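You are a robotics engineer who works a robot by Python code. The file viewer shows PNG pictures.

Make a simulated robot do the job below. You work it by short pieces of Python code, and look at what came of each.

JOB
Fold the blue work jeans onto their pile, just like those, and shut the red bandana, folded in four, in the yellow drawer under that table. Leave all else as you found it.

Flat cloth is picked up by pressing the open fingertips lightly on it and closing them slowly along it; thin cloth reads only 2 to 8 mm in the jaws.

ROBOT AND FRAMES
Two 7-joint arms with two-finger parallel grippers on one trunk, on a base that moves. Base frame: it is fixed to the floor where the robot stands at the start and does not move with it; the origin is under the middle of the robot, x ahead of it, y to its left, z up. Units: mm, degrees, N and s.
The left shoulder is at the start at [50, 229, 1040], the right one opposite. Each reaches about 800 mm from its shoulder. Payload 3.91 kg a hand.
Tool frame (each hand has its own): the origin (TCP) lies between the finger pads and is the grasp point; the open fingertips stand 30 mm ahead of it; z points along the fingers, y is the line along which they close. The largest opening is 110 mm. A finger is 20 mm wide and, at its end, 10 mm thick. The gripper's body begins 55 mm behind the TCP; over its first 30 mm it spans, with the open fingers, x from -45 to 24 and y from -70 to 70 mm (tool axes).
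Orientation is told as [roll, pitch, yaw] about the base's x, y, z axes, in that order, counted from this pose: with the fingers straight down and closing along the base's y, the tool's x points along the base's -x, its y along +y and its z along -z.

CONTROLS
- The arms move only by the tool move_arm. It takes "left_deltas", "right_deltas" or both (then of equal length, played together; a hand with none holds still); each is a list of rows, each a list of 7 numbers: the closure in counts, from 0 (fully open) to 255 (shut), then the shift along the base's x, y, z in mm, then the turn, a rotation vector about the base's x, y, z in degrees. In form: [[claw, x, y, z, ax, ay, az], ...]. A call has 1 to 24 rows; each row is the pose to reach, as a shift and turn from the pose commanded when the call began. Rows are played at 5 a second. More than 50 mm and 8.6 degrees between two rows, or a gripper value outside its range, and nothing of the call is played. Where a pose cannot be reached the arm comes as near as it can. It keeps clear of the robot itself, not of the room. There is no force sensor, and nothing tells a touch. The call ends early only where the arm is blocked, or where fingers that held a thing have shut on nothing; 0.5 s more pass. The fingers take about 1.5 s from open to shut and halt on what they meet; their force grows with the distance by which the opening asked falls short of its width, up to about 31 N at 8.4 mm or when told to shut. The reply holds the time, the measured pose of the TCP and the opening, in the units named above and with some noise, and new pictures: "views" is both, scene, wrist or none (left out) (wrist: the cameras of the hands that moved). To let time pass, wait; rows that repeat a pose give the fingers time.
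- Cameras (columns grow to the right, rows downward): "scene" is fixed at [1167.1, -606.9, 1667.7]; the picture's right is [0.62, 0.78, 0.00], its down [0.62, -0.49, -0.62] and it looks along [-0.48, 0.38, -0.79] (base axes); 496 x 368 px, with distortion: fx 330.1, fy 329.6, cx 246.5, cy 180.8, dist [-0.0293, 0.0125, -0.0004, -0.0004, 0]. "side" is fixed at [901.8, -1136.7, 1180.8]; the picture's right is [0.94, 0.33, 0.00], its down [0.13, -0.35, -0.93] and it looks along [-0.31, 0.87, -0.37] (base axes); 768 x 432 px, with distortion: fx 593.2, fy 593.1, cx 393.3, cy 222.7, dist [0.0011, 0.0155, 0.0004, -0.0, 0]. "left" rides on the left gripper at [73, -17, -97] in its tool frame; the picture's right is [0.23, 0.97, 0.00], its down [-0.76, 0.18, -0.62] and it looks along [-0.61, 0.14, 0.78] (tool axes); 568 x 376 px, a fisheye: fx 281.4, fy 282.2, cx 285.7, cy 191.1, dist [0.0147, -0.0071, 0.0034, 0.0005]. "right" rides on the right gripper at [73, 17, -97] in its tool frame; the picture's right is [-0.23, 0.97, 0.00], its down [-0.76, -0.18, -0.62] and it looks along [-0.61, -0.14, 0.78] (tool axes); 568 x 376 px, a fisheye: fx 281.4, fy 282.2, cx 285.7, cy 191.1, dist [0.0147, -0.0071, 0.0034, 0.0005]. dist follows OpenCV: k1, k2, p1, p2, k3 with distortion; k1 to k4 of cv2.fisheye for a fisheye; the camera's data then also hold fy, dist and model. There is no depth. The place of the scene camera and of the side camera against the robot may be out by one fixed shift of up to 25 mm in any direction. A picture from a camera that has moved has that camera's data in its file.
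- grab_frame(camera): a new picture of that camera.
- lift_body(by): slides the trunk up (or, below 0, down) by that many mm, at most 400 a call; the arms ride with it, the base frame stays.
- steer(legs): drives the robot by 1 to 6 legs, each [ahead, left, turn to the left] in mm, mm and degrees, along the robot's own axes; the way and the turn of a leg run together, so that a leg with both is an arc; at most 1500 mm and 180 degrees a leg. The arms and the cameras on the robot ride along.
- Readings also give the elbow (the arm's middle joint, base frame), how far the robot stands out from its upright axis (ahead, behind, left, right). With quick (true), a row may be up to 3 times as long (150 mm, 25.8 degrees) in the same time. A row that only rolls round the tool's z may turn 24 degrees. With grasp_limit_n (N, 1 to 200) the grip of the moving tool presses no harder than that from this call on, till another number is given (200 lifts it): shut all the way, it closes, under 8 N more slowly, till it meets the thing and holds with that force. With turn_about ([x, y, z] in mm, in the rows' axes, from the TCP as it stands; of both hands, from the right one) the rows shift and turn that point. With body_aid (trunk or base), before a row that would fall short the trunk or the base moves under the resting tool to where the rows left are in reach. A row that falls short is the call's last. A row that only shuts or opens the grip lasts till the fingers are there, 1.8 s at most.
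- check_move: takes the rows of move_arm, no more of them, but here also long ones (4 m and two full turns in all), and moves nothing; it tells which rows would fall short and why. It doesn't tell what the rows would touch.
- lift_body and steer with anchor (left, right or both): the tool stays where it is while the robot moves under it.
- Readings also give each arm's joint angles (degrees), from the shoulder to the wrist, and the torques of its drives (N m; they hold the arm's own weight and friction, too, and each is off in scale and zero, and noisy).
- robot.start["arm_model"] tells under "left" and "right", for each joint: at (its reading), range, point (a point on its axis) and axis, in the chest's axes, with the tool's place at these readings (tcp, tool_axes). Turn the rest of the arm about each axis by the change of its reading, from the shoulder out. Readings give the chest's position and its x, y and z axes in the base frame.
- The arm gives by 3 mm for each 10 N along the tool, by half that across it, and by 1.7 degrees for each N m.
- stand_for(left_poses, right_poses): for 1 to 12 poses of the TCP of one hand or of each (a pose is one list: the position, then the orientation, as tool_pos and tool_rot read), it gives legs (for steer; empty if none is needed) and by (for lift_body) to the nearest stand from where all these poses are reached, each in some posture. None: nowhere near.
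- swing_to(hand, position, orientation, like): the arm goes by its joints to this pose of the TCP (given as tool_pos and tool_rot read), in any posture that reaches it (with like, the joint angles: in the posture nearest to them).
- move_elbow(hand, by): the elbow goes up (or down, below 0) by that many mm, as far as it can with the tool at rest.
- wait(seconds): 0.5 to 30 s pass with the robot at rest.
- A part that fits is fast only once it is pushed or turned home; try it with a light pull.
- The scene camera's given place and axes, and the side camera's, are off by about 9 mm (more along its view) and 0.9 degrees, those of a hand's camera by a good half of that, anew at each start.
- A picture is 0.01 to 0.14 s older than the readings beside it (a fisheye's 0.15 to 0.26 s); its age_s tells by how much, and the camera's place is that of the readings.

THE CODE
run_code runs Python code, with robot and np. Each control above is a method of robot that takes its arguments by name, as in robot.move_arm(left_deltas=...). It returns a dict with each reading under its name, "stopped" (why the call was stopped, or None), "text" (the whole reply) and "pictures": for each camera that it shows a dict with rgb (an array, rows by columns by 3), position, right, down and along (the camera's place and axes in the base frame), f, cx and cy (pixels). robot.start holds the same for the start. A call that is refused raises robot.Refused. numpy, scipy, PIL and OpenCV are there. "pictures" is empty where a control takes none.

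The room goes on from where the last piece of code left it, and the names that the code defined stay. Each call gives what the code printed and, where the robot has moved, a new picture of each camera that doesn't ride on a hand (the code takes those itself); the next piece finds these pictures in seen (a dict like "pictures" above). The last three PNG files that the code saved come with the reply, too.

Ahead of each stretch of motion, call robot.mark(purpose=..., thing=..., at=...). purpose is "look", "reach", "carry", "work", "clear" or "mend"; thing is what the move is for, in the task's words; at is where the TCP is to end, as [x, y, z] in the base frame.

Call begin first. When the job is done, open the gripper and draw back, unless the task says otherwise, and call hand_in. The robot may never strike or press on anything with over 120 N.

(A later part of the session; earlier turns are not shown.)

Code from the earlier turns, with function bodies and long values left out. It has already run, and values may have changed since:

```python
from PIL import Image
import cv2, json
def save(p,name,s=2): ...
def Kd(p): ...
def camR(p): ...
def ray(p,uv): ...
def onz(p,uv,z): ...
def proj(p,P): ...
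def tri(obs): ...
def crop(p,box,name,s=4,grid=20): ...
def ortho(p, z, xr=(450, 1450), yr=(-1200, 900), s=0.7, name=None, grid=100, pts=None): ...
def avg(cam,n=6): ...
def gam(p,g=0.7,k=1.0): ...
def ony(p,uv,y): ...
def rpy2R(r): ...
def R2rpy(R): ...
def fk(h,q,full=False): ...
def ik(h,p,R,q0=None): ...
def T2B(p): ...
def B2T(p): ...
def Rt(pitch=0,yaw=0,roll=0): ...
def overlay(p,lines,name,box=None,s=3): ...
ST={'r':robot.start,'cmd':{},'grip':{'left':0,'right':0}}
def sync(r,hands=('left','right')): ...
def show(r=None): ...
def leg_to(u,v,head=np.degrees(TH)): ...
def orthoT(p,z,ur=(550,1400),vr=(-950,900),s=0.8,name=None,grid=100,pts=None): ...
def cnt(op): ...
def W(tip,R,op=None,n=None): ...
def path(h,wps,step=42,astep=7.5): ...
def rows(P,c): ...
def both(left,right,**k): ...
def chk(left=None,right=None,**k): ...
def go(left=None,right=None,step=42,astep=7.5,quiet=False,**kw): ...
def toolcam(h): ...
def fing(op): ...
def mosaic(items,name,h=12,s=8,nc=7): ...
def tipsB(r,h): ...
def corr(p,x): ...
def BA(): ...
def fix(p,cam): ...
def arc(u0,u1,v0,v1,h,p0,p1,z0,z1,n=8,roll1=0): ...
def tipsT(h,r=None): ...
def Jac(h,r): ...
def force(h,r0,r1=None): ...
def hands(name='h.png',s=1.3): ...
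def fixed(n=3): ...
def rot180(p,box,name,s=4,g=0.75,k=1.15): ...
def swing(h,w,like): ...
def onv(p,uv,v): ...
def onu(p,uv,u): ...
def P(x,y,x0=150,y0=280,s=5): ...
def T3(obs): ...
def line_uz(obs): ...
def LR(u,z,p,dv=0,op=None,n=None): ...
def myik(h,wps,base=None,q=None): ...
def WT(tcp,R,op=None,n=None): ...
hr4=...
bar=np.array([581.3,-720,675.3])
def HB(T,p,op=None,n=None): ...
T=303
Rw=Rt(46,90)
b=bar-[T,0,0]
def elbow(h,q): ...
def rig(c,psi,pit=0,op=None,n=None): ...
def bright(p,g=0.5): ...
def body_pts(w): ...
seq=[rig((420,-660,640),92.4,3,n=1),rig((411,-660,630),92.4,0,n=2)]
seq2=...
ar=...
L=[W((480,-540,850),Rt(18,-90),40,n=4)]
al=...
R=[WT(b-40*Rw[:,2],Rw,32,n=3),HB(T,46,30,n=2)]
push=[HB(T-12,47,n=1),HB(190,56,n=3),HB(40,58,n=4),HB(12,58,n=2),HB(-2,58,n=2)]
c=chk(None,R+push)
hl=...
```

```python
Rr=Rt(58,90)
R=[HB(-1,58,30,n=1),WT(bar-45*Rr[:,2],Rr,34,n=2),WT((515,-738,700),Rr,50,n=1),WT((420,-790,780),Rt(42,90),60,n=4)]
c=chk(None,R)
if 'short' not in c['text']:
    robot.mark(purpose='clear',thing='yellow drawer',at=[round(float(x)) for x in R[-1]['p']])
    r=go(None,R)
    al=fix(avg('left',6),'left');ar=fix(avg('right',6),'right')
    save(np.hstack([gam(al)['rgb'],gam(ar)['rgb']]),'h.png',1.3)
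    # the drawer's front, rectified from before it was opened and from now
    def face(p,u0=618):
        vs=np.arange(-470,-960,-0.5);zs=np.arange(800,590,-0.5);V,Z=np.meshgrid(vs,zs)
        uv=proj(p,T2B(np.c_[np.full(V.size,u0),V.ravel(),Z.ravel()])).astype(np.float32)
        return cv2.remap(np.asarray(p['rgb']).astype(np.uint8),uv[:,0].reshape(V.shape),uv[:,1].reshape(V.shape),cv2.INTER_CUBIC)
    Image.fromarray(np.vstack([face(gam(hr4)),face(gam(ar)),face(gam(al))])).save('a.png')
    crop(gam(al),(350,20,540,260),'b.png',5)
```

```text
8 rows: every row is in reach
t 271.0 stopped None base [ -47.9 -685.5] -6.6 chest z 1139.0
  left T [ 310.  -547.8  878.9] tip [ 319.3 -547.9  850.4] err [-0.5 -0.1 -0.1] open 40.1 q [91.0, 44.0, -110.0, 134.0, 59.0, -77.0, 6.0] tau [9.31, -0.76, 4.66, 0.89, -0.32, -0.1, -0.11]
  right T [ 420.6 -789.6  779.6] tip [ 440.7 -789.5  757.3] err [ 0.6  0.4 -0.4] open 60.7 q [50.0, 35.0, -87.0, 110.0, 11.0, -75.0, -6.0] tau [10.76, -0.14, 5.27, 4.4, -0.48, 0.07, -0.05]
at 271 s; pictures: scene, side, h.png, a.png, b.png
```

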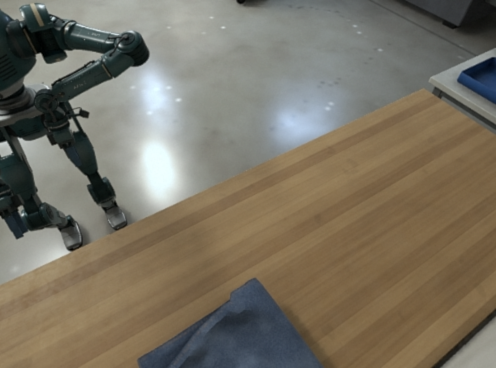

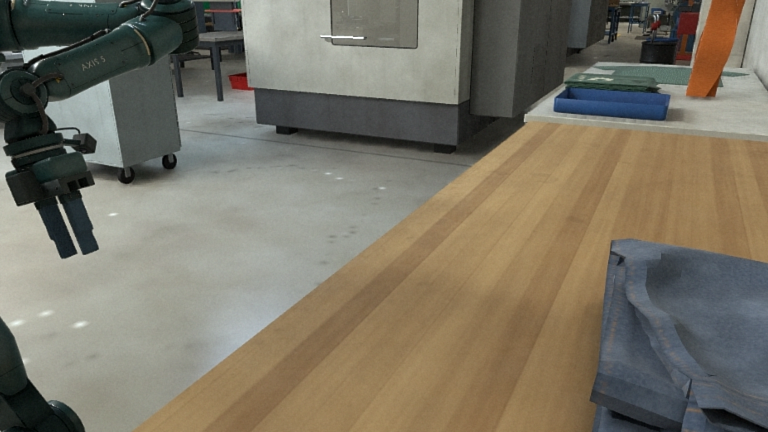

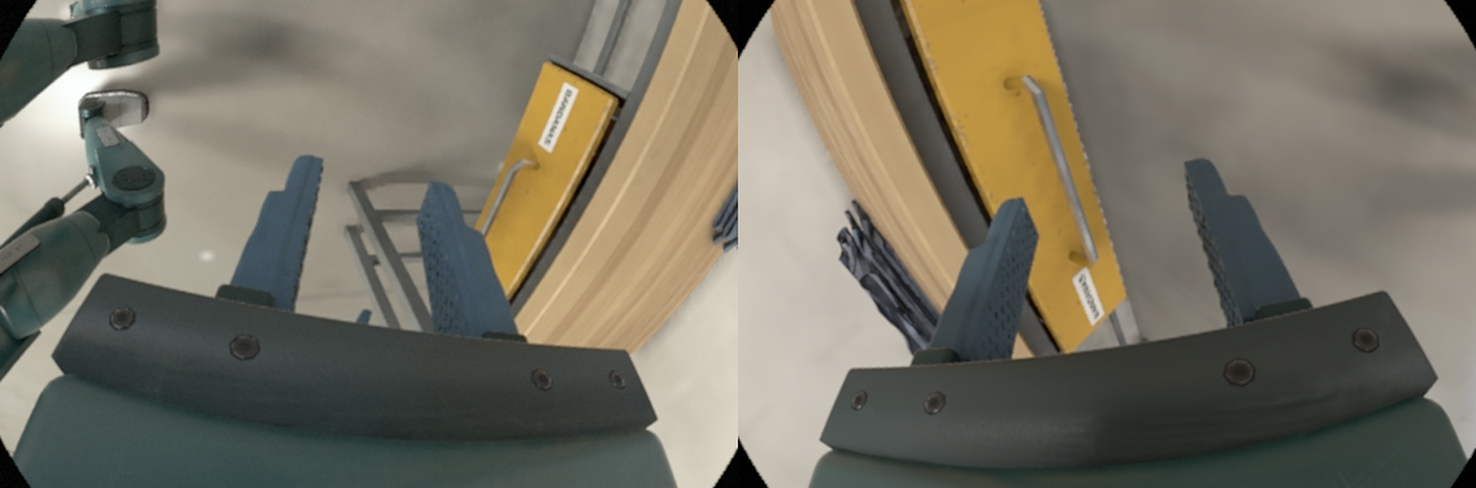

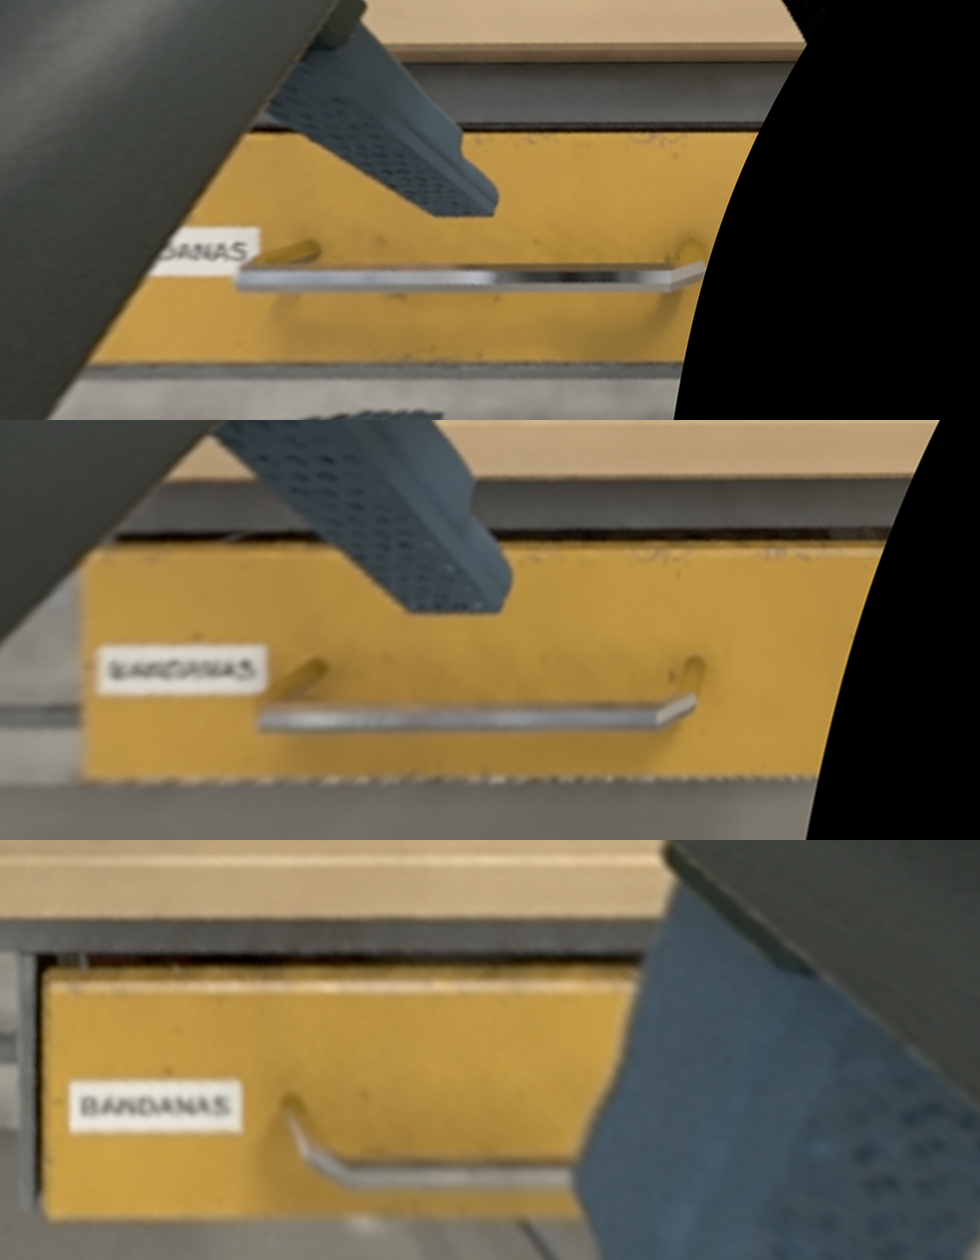

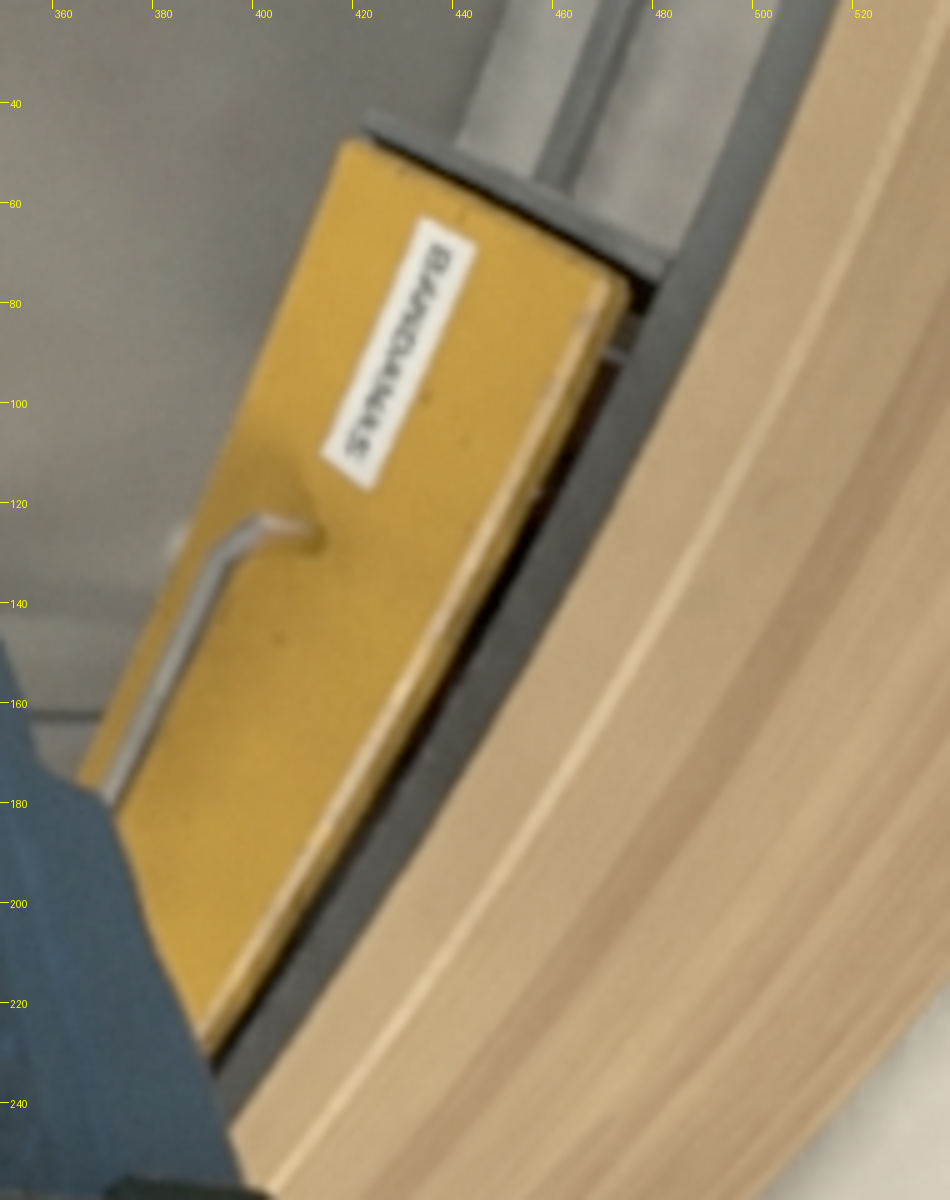

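```python
A=cv2.cvtColor(np.asarray(hl['rgb']).astype(np.uint8),cv2.COLOR_RGB2GRAY).astype(np.float32)[55:125,405:455]
B=cv2.cvtColor(np.asarray(al['rgb']).astype(np.uint8),cv2.COLOR_RGB2GRAY).astype(np.float32)[55:125,405:455]
print('label shift px',cv2.phaseCorrelate(A,B))
sc,sd=fixed(6)
crop(gam(sd),(540,200,768,432),'a.png',4)
crop(gam(sc),(110,260,350,368),'b.png',5)
crop(gam(ar),(50,130,180,300),'c.png',6)
```

```text
label shift px ((0.03939405388821271, -0.018312135557494003), 1.0207993372281392)
at 271 s; pictures: a.png, b.png, c.png
```

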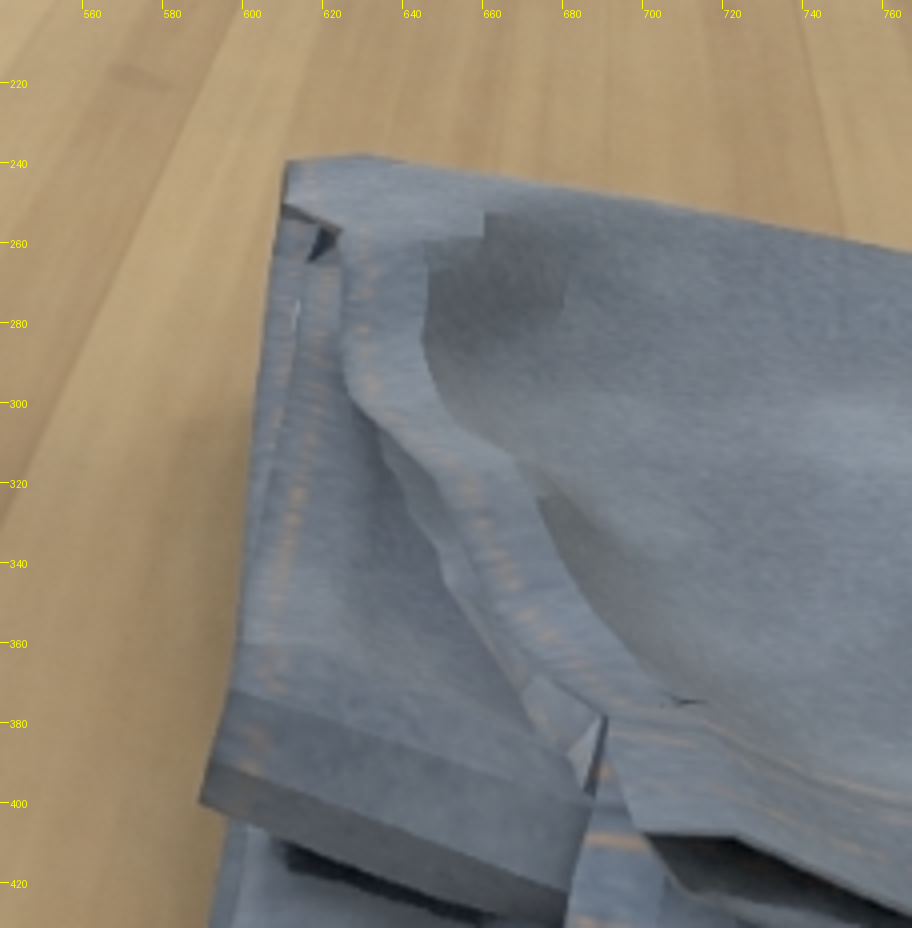

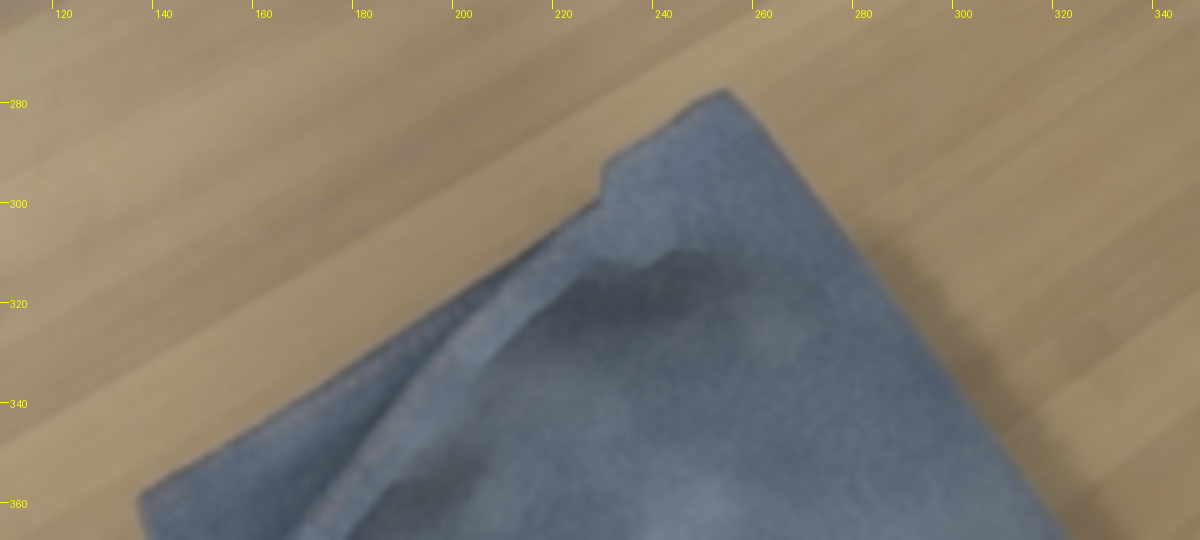

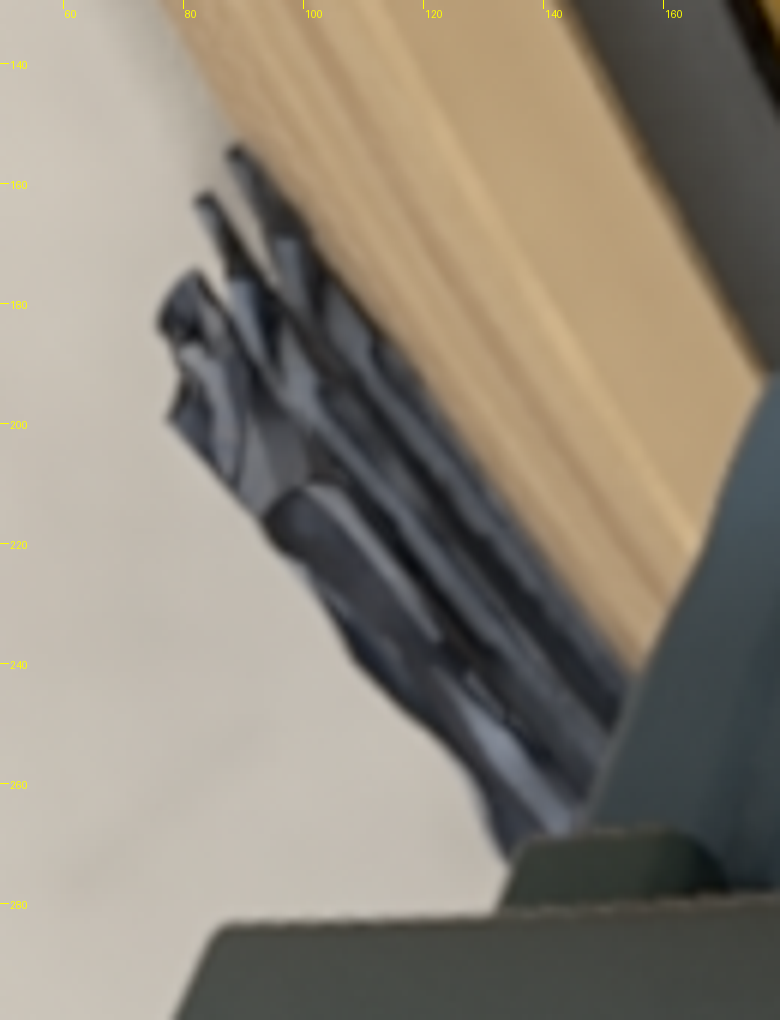

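Request:
hand_in()

```text
Handed in.
```

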